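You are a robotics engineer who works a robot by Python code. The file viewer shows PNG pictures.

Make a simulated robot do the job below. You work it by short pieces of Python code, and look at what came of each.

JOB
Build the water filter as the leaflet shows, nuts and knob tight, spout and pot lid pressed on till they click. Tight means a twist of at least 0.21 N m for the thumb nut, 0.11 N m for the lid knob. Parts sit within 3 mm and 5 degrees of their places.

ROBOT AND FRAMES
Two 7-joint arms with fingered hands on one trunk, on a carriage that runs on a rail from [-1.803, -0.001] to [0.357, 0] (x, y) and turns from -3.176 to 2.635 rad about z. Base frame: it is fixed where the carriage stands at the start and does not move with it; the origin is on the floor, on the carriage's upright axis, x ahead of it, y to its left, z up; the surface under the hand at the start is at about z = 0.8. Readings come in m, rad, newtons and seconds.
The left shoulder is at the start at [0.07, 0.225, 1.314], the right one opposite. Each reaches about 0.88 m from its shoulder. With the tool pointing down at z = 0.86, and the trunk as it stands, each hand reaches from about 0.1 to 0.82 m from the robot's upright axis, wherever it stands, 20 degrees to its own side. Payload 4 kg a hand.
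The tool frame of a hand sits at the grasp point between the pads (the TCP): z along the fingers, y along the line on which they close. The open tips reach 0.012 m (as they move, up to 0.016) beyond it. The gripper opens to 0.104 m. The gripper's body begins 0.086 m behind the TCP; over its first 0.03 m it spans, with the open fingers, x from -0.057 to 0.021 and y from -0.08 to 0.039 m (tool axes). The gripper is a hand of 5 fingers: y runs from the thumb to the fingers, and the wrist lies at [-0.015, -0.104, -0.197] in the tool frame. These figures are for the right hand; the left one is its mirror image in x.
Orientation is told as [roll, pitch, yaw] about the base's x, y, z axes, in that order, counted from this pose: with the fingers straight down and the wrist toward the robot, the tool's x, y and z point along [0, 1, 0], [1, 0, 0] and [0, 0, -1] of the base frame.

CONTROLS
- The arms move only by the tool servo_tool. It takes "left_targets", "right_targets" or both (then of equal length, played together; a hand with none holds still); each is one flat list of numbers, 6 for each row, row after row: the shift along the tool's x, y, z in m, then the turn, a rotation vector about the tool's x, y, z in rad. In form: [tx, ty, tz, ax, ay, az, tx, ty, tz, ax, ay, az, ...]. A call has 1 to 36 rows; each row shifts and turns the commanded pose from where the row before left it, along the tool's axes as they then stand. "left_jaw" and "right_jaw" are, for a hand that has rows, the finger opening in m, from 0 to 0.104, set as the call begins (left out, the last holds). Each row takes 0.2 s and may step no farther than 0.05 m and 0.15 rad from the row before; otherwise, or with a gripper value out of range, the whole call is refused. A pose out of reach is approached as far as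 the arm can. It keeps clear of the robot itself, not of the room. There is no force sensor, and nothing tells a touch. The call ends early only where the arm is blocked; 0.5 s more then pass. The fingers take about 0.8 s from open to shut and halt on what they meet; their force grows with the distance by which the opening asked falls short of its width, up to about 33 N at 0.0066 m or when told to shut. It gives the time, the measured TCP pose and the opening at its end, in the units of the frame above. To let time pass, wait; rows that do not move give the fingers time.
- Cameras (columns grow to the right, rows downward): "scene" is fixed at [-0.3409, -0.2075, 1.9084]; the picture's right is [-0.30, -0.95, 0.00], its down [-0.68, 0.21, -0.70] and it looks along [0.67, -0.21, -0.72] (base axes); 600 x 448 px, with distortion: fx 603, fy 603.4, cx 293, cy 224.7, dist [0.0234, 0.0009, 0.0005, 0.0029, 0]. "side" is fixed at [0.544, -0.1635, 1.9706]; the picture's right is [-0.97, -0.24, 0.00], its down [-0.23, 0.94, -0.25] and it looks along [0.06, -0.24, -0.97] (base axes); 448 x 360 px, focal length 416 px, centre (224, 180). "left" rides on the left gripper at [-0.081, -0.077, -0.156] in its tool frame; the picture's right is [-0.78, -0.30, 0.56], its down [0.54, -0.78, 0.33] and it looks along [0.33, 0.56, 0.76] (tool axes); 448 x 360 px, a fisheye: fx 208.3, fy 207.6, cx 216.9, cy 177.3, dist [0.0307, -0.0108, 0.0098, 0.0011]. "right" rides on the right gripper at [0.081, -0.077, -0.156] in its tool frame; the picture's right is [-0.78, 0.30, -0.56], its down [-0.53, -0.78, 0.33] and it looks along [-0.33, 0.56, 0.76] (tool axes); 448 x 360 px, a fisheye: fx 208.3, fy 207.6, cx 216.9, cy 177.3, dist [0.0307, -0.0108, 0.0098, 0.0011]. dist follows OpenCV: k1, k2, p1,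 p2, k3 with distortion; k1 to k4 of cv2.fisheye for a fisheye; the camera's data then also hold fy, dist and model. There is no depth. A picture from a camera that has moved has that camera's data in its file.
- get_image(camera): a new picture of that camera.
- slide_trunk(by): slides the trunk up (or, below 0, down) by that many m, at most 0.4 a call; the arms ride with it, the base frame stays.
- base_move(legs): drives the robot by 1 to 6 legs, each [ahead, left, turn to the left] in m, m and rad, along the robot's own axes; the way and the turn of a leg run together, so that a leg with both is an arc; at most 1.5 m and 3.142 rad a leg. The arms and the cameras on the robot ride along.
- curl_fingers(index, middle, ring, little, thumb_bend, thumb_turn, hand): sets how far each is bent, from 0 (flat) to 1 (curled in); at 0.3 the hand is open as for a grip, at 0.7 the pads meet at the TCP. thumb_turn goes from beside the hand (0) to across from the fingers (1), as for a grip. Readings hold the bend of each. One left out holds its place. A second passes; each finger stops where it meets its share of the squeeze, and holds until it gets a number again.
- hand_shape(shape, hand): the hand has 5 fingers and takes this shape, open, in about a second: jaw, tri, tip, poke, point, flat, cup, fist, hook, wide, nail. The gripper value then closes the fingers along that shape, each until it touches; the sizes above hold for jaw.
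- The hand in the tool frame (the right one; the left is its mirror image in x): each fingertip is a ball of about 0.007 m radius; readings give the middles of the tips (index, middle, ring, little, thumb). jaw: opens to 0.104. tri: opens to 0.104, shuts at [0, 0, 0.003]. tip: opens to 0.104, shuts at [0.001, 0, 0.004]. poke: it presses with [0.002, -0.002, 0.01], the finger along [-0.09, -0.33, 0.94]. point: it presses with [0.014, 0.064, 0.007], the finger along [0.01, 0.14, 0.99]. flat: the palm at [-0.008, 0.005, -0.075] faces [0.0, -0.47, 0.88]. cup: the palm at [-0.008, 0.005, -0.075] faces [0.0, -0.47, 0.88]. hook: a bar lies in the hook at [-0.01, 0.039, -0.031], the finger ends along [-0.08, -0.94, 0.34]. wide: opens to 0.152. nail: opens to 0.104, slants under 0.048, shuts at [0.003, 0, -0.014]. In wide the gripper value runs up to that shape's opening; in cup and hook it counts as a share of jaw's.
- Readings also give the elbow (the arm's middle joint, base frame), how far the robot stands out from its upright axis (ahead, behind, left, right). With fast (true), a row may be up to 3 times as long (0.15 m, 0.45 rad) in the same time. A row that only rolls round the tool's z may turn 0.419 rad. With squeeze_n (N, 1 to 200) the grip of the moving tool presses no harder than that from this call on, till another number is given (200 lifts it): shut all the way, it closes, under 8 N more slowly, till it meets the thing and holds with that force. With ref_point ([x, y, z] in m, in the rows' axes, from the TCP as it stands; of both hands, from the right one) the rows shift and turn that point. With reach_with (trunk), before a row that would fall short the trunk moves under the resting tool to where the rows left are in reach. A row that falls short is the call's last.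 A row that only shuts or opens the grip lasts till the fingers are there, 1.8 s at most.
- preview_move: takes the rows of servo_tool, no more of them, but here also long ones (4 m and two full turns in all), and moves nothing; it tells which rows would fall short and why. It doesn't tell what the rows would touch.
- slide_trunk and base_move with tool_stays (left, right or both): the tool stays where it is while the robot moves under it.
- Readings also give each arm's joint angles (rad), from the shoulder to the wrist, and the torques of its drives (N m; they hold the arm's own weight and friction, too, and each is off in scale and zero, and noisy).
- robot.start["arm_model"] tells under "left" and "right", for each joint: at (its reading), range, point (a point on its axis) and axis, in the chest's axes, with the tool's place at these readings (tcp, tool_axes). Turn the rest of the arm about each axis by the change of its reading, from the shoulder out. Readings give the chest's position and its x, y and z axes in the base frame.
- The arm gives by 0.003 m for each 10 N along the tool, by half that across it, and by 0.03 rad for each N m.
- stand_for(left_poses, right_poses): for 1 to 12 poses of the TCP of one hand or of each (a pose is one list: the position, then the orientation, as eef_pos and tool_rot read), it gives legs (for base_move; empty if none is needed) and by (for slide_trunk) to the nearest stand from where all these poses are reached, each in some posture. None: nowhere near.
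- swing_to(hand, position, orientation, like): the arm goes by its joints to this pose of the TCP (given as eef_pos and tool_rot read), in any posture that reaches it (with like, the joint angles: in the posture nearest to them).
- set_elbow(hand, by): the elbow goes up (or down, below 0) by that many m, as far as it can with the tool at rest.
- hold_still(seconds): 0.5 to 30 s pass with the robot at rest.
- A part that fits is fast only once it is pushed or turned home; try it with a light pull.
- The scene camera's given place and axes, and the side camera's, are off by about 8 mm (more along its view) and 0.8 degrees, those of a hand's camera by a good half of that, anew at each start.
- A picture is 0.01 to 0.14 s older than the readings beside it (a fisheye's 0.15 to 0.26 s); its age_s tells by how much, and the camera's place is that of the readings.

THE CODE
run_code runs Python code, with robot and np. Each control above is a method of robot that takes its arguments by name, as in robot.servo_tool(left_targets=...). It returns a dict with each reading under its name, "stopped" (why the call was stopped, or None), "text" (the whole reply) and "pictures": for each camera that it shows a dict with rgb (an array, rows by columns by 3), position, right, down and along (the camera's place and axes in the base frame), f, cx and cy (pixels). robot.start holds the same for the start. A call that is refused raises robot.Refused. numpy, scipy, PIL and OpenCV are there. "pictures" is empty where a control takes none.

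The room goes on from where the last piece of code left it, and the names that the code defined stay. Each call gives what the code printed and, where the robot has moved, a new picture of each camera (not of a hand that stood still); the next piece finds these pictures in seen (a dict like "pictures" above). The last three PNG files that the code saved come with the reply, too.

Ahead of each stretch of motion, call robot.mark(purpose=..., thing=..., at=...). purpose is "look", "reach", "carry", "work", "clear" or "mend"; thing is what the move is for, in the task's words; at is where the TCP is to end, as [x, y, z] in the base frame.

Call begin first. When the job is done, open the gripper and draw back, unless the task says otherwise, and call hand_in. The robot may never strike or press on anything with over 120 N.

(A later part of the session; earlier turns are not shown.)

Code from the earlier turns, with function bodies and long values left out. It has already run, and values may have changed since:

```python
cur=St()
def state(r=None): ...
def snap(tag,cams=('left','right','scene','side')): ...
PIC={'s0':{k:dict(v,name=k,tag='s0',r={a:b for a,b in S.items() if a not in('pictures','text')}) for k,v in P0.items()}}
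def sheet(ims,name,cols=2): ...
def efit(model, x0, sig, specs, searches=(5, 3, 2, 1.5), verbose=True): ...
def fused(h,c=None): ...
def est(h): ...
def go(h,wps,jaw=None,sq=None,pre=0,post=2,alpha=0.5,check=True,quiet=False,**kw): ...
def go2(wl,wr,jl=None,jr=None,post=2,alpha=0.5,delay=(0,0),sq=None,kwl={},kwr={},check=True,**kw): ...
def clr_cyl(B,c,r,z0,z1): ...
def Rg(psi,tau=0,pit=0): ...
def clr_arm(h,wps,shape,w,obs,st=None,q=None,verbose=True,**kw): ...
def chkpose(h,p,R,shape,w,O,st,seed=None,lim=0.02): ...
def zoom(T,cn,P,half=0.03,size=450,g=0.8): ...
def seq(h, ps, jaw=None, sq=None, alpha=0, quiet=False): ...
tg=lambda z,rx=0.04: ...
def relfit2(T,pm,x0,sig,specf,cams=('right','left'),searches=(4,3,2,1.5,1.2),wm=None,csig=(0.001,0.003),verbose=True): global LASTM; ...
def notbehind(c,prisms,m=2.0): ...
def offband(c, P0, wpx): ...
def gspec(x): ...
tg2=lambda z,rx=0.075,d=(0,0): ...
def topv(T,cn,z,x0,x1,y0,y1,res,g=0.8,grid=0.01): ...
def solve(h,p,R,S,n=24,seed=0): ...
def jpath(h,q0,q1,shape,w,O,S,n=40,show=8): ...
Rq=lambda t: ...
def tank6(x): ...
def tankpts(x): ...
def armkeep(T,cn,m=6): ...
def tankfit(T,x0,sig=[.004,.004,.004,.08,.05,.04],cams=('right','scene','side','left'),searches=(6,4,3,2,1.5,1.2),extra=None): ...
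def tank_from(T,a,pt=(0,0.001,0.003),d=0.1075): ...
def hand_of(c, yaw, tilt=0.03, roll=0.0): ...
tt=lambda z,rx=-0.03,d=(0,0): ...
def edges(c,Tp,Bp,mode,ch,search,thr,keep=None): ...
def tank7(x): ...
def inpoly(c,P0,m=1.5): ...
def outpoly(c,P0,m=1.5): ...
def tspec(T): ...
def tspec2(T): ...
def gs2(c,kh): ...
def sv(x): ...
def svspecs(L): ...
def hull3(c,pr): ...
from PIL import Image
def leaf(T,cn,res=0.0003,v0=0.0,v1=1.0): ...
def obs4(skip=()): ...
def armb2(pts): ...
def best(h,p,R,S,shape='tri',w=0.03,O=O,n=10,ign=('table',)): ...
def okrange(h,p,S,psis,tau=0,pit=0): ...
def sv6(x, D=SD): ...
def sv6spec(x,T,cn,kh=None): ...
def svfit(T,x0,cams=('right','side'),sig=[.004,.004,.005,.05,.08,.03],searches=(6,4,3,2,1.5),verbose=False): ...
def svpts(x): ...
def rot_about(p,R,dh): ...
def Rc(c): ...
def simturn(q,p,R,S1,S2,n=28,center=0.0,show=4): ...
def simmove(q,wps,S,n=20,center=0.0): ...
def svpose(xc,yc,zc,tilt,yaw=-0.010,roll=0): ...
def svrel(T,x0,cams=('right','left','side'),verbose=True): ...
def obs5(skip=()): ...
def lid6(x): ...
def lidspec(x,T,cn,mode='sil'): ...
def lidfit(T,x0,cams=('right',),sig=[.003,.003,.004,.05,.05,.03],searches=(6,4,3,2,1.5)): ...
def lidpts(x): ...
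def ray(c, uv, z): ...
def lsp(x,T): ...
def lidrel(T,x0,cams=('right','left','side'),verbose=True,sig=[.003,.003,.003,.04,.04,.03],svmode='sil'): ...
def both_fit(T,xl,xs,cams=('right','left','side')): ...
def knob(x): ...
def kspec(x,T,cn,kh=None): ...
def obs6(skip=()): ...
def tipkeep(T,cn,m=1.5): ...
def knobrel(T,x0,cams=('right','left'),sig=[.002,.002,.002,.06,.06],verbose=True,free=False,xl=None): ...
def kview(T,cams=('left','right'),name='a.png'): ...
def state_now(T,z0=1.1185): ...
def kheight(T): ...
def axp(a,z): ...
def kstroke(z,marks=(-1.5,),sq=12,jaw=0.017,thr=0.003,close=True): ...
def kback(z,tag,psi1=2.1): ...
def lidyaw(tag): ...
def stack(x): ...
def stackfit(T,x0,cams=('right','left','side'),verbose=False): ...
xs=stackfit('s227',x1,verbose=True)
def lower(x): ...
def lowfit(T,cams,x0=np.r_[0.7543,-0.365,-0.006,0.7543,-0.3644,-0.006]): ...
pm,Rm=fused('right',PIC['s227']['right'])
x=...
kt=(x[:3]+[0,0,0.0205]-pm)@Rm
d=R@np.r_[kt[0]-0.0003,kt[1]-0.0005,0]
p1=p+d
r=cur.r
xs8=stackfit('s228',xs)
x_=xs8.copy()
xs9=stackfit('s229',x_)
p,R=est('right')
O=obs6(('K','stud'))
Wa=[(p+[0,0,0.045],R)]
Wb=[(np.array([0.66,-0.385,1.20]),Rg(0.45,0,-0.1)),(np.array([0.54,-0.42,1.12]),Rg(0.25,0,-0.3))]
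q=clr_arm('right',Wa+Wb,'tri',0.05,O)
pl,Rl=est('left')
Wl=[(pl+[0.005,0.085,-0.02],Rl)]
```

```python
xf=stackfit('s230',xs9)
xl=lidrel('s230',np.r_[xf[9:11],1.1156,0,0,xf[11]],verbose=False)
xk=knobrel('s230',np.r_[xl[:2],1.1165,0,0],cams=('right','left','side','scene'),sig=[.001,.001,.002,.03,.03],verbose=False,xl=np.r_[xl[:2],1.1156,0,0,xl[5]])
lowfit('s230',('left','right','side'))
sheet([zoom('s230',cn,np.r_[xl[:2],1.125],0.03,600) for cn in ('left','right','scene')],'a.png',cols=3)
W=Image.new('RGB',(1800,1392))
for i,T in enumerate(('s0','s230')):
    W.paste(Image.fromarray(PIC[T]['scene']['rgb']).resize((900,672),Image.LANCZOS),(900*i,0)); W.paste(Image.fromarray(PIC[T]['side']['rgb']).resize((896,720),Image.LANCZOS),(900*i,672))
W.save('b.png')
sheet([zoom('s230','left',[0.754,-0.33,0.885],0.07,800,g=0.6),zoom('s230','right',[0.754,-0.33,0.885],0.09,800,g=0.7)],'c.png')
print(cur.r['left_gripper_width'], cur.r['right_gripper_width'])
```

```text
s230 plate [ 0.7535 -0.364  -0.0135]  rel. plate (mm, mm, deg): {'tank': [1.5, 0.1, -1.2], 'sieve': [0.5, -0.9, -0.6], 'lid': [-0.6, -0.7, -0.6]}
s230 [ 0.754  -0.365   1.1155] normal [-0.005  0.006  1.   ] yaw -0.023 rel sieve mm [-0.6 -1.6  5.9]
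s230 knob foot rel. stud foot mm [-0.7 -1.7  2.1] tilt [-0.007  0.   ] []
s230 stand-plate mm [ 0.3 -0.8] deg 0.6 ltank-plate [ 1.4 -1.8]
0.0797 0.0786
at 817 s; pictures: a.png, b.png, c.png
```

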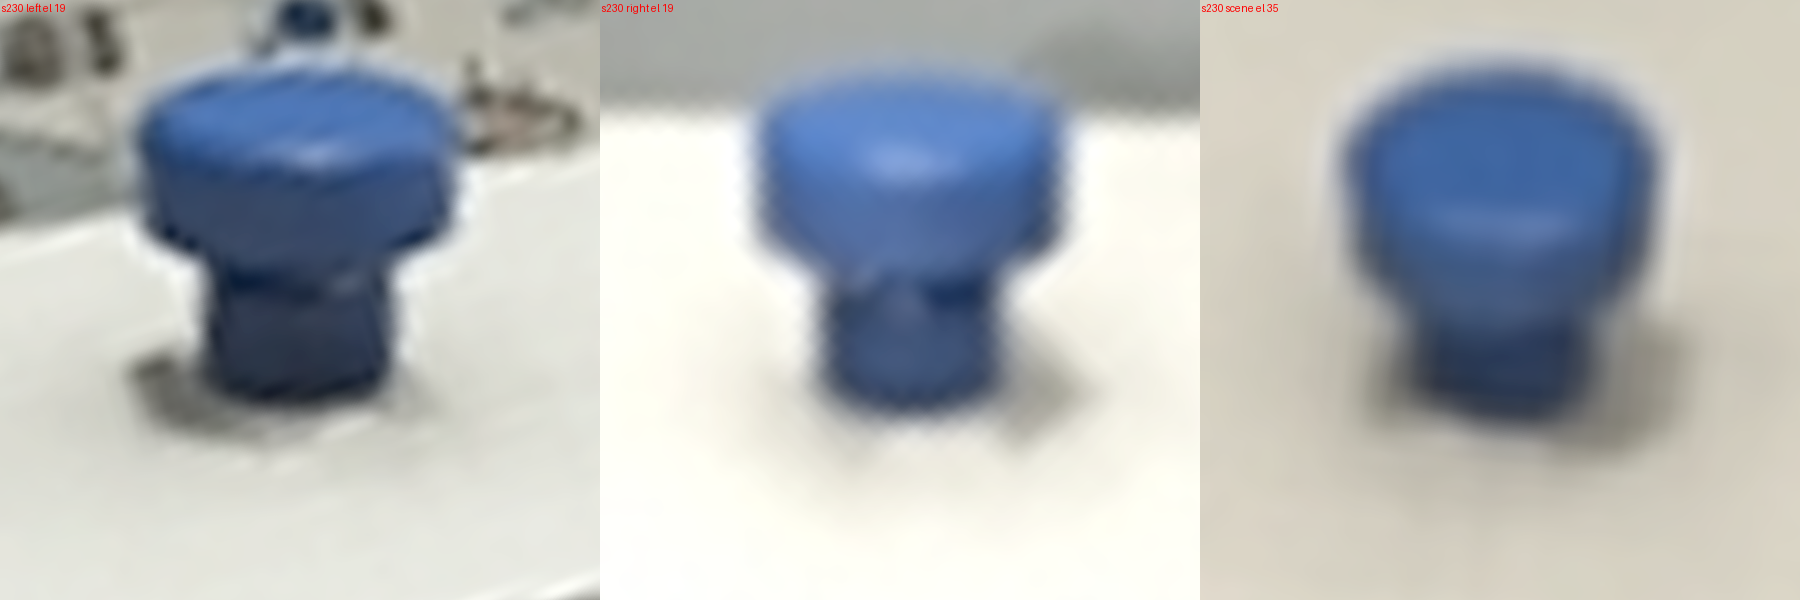

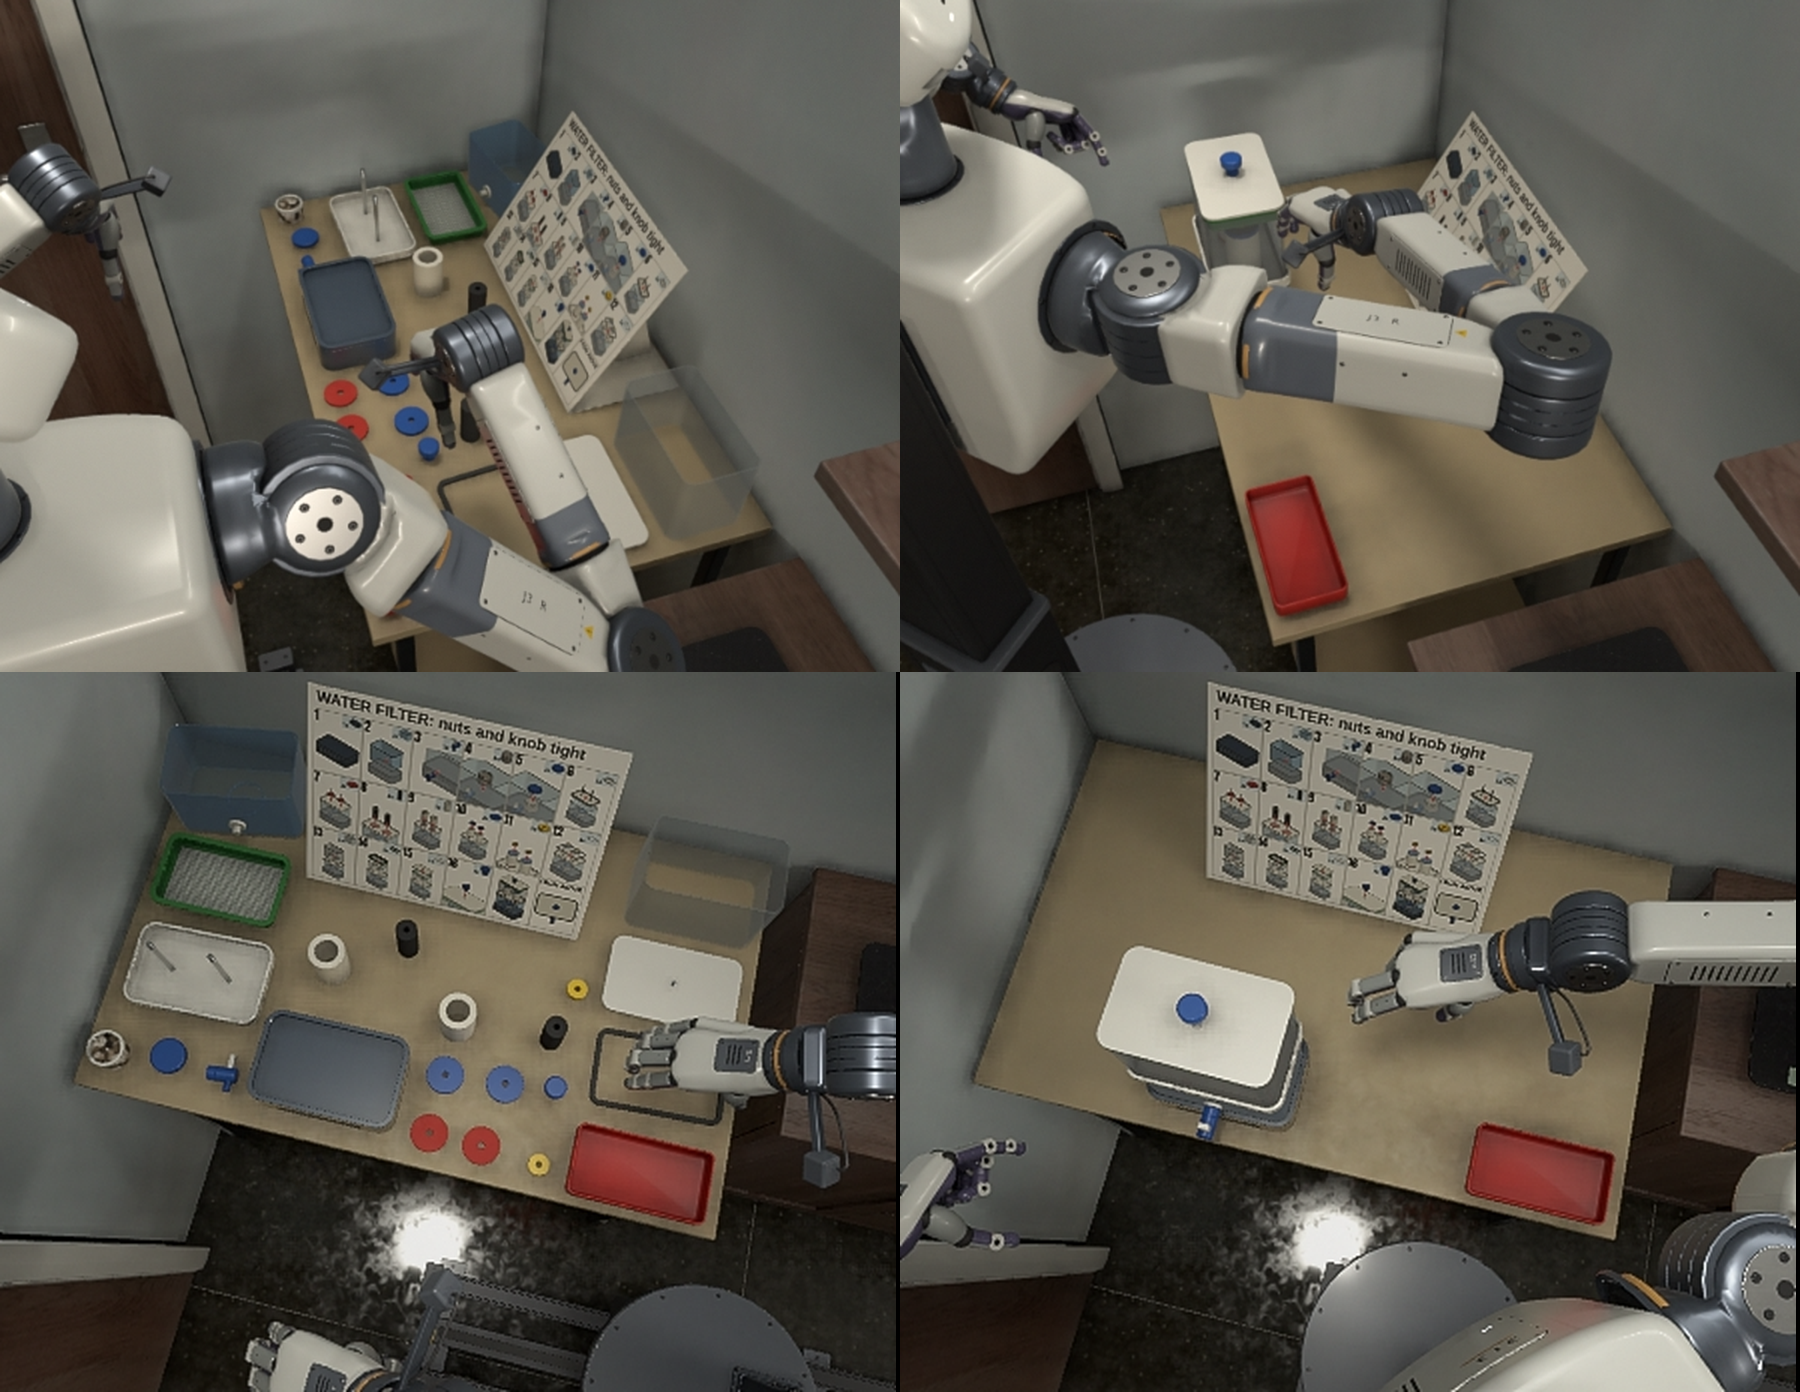

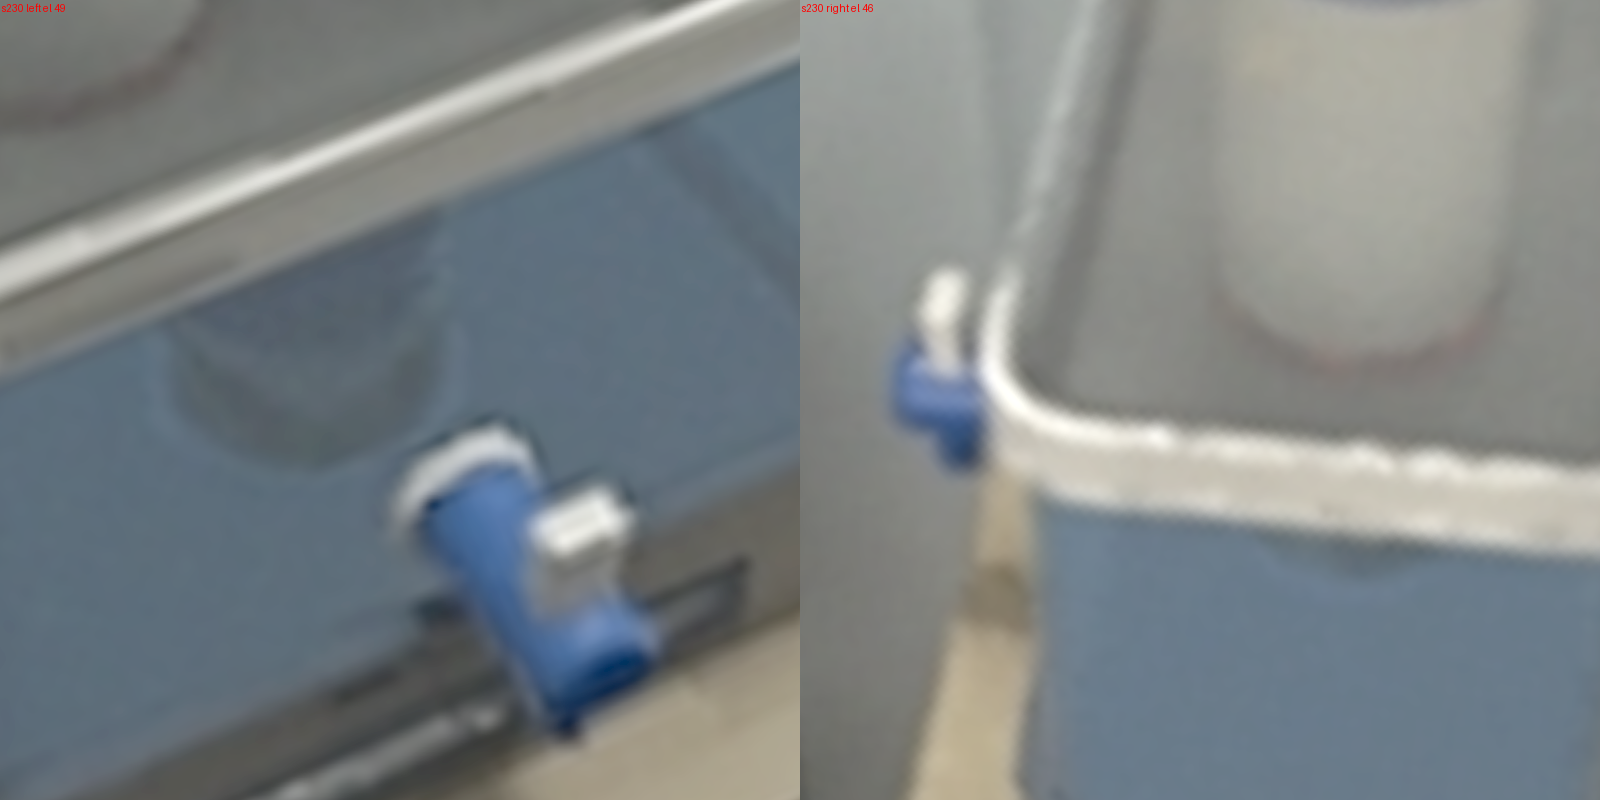

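```python
from PIL import Image
import numpy as np
for cam in ["scene","side"]:
    r = robot.get_image(camera=cam)
    p = r["pictures"][cam]
    im = Image.fromarray(np.asarray(p["rgb"]).astype(np.uint8))
    im = im.resize((im.width*2, im.height*2), Image.LANCZOS)
    im.save(f"final_{cam}.png")
print(r["text"][:1500])
```

```text
taken
at 817 s; pictures: final_scene.png, final_side.png
```

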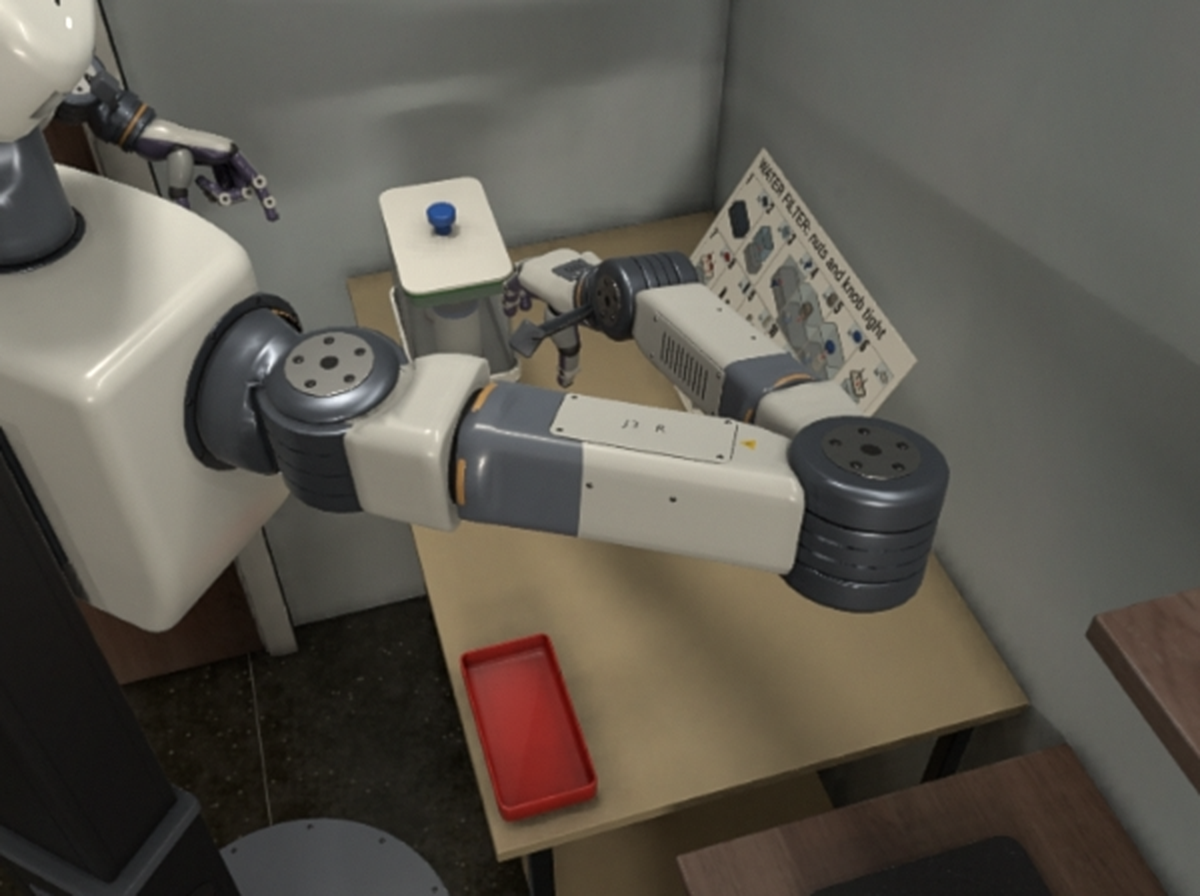

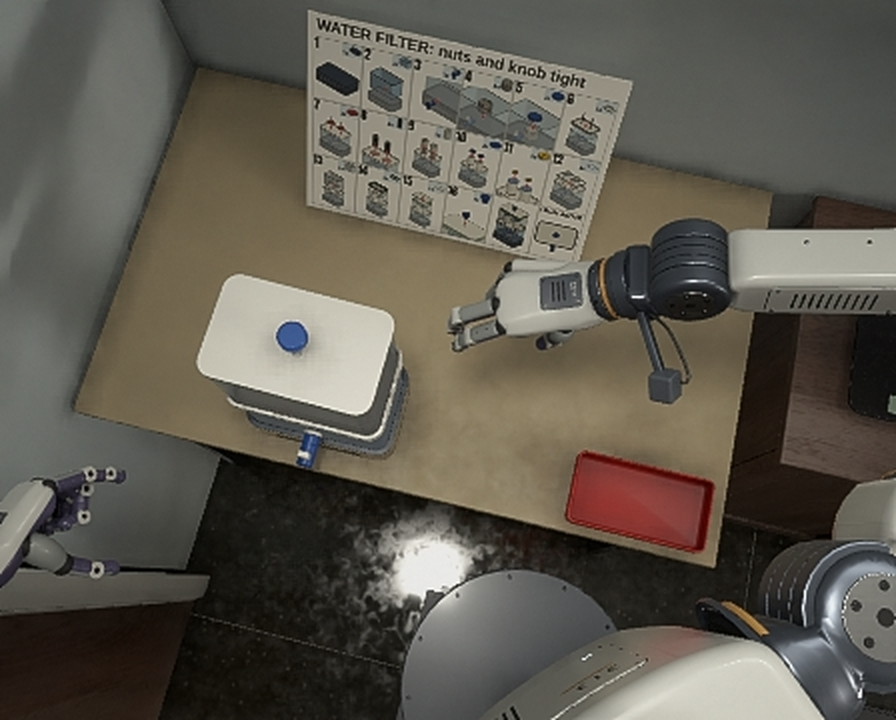

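Request:
hand_in()

```text
Handed in.
```

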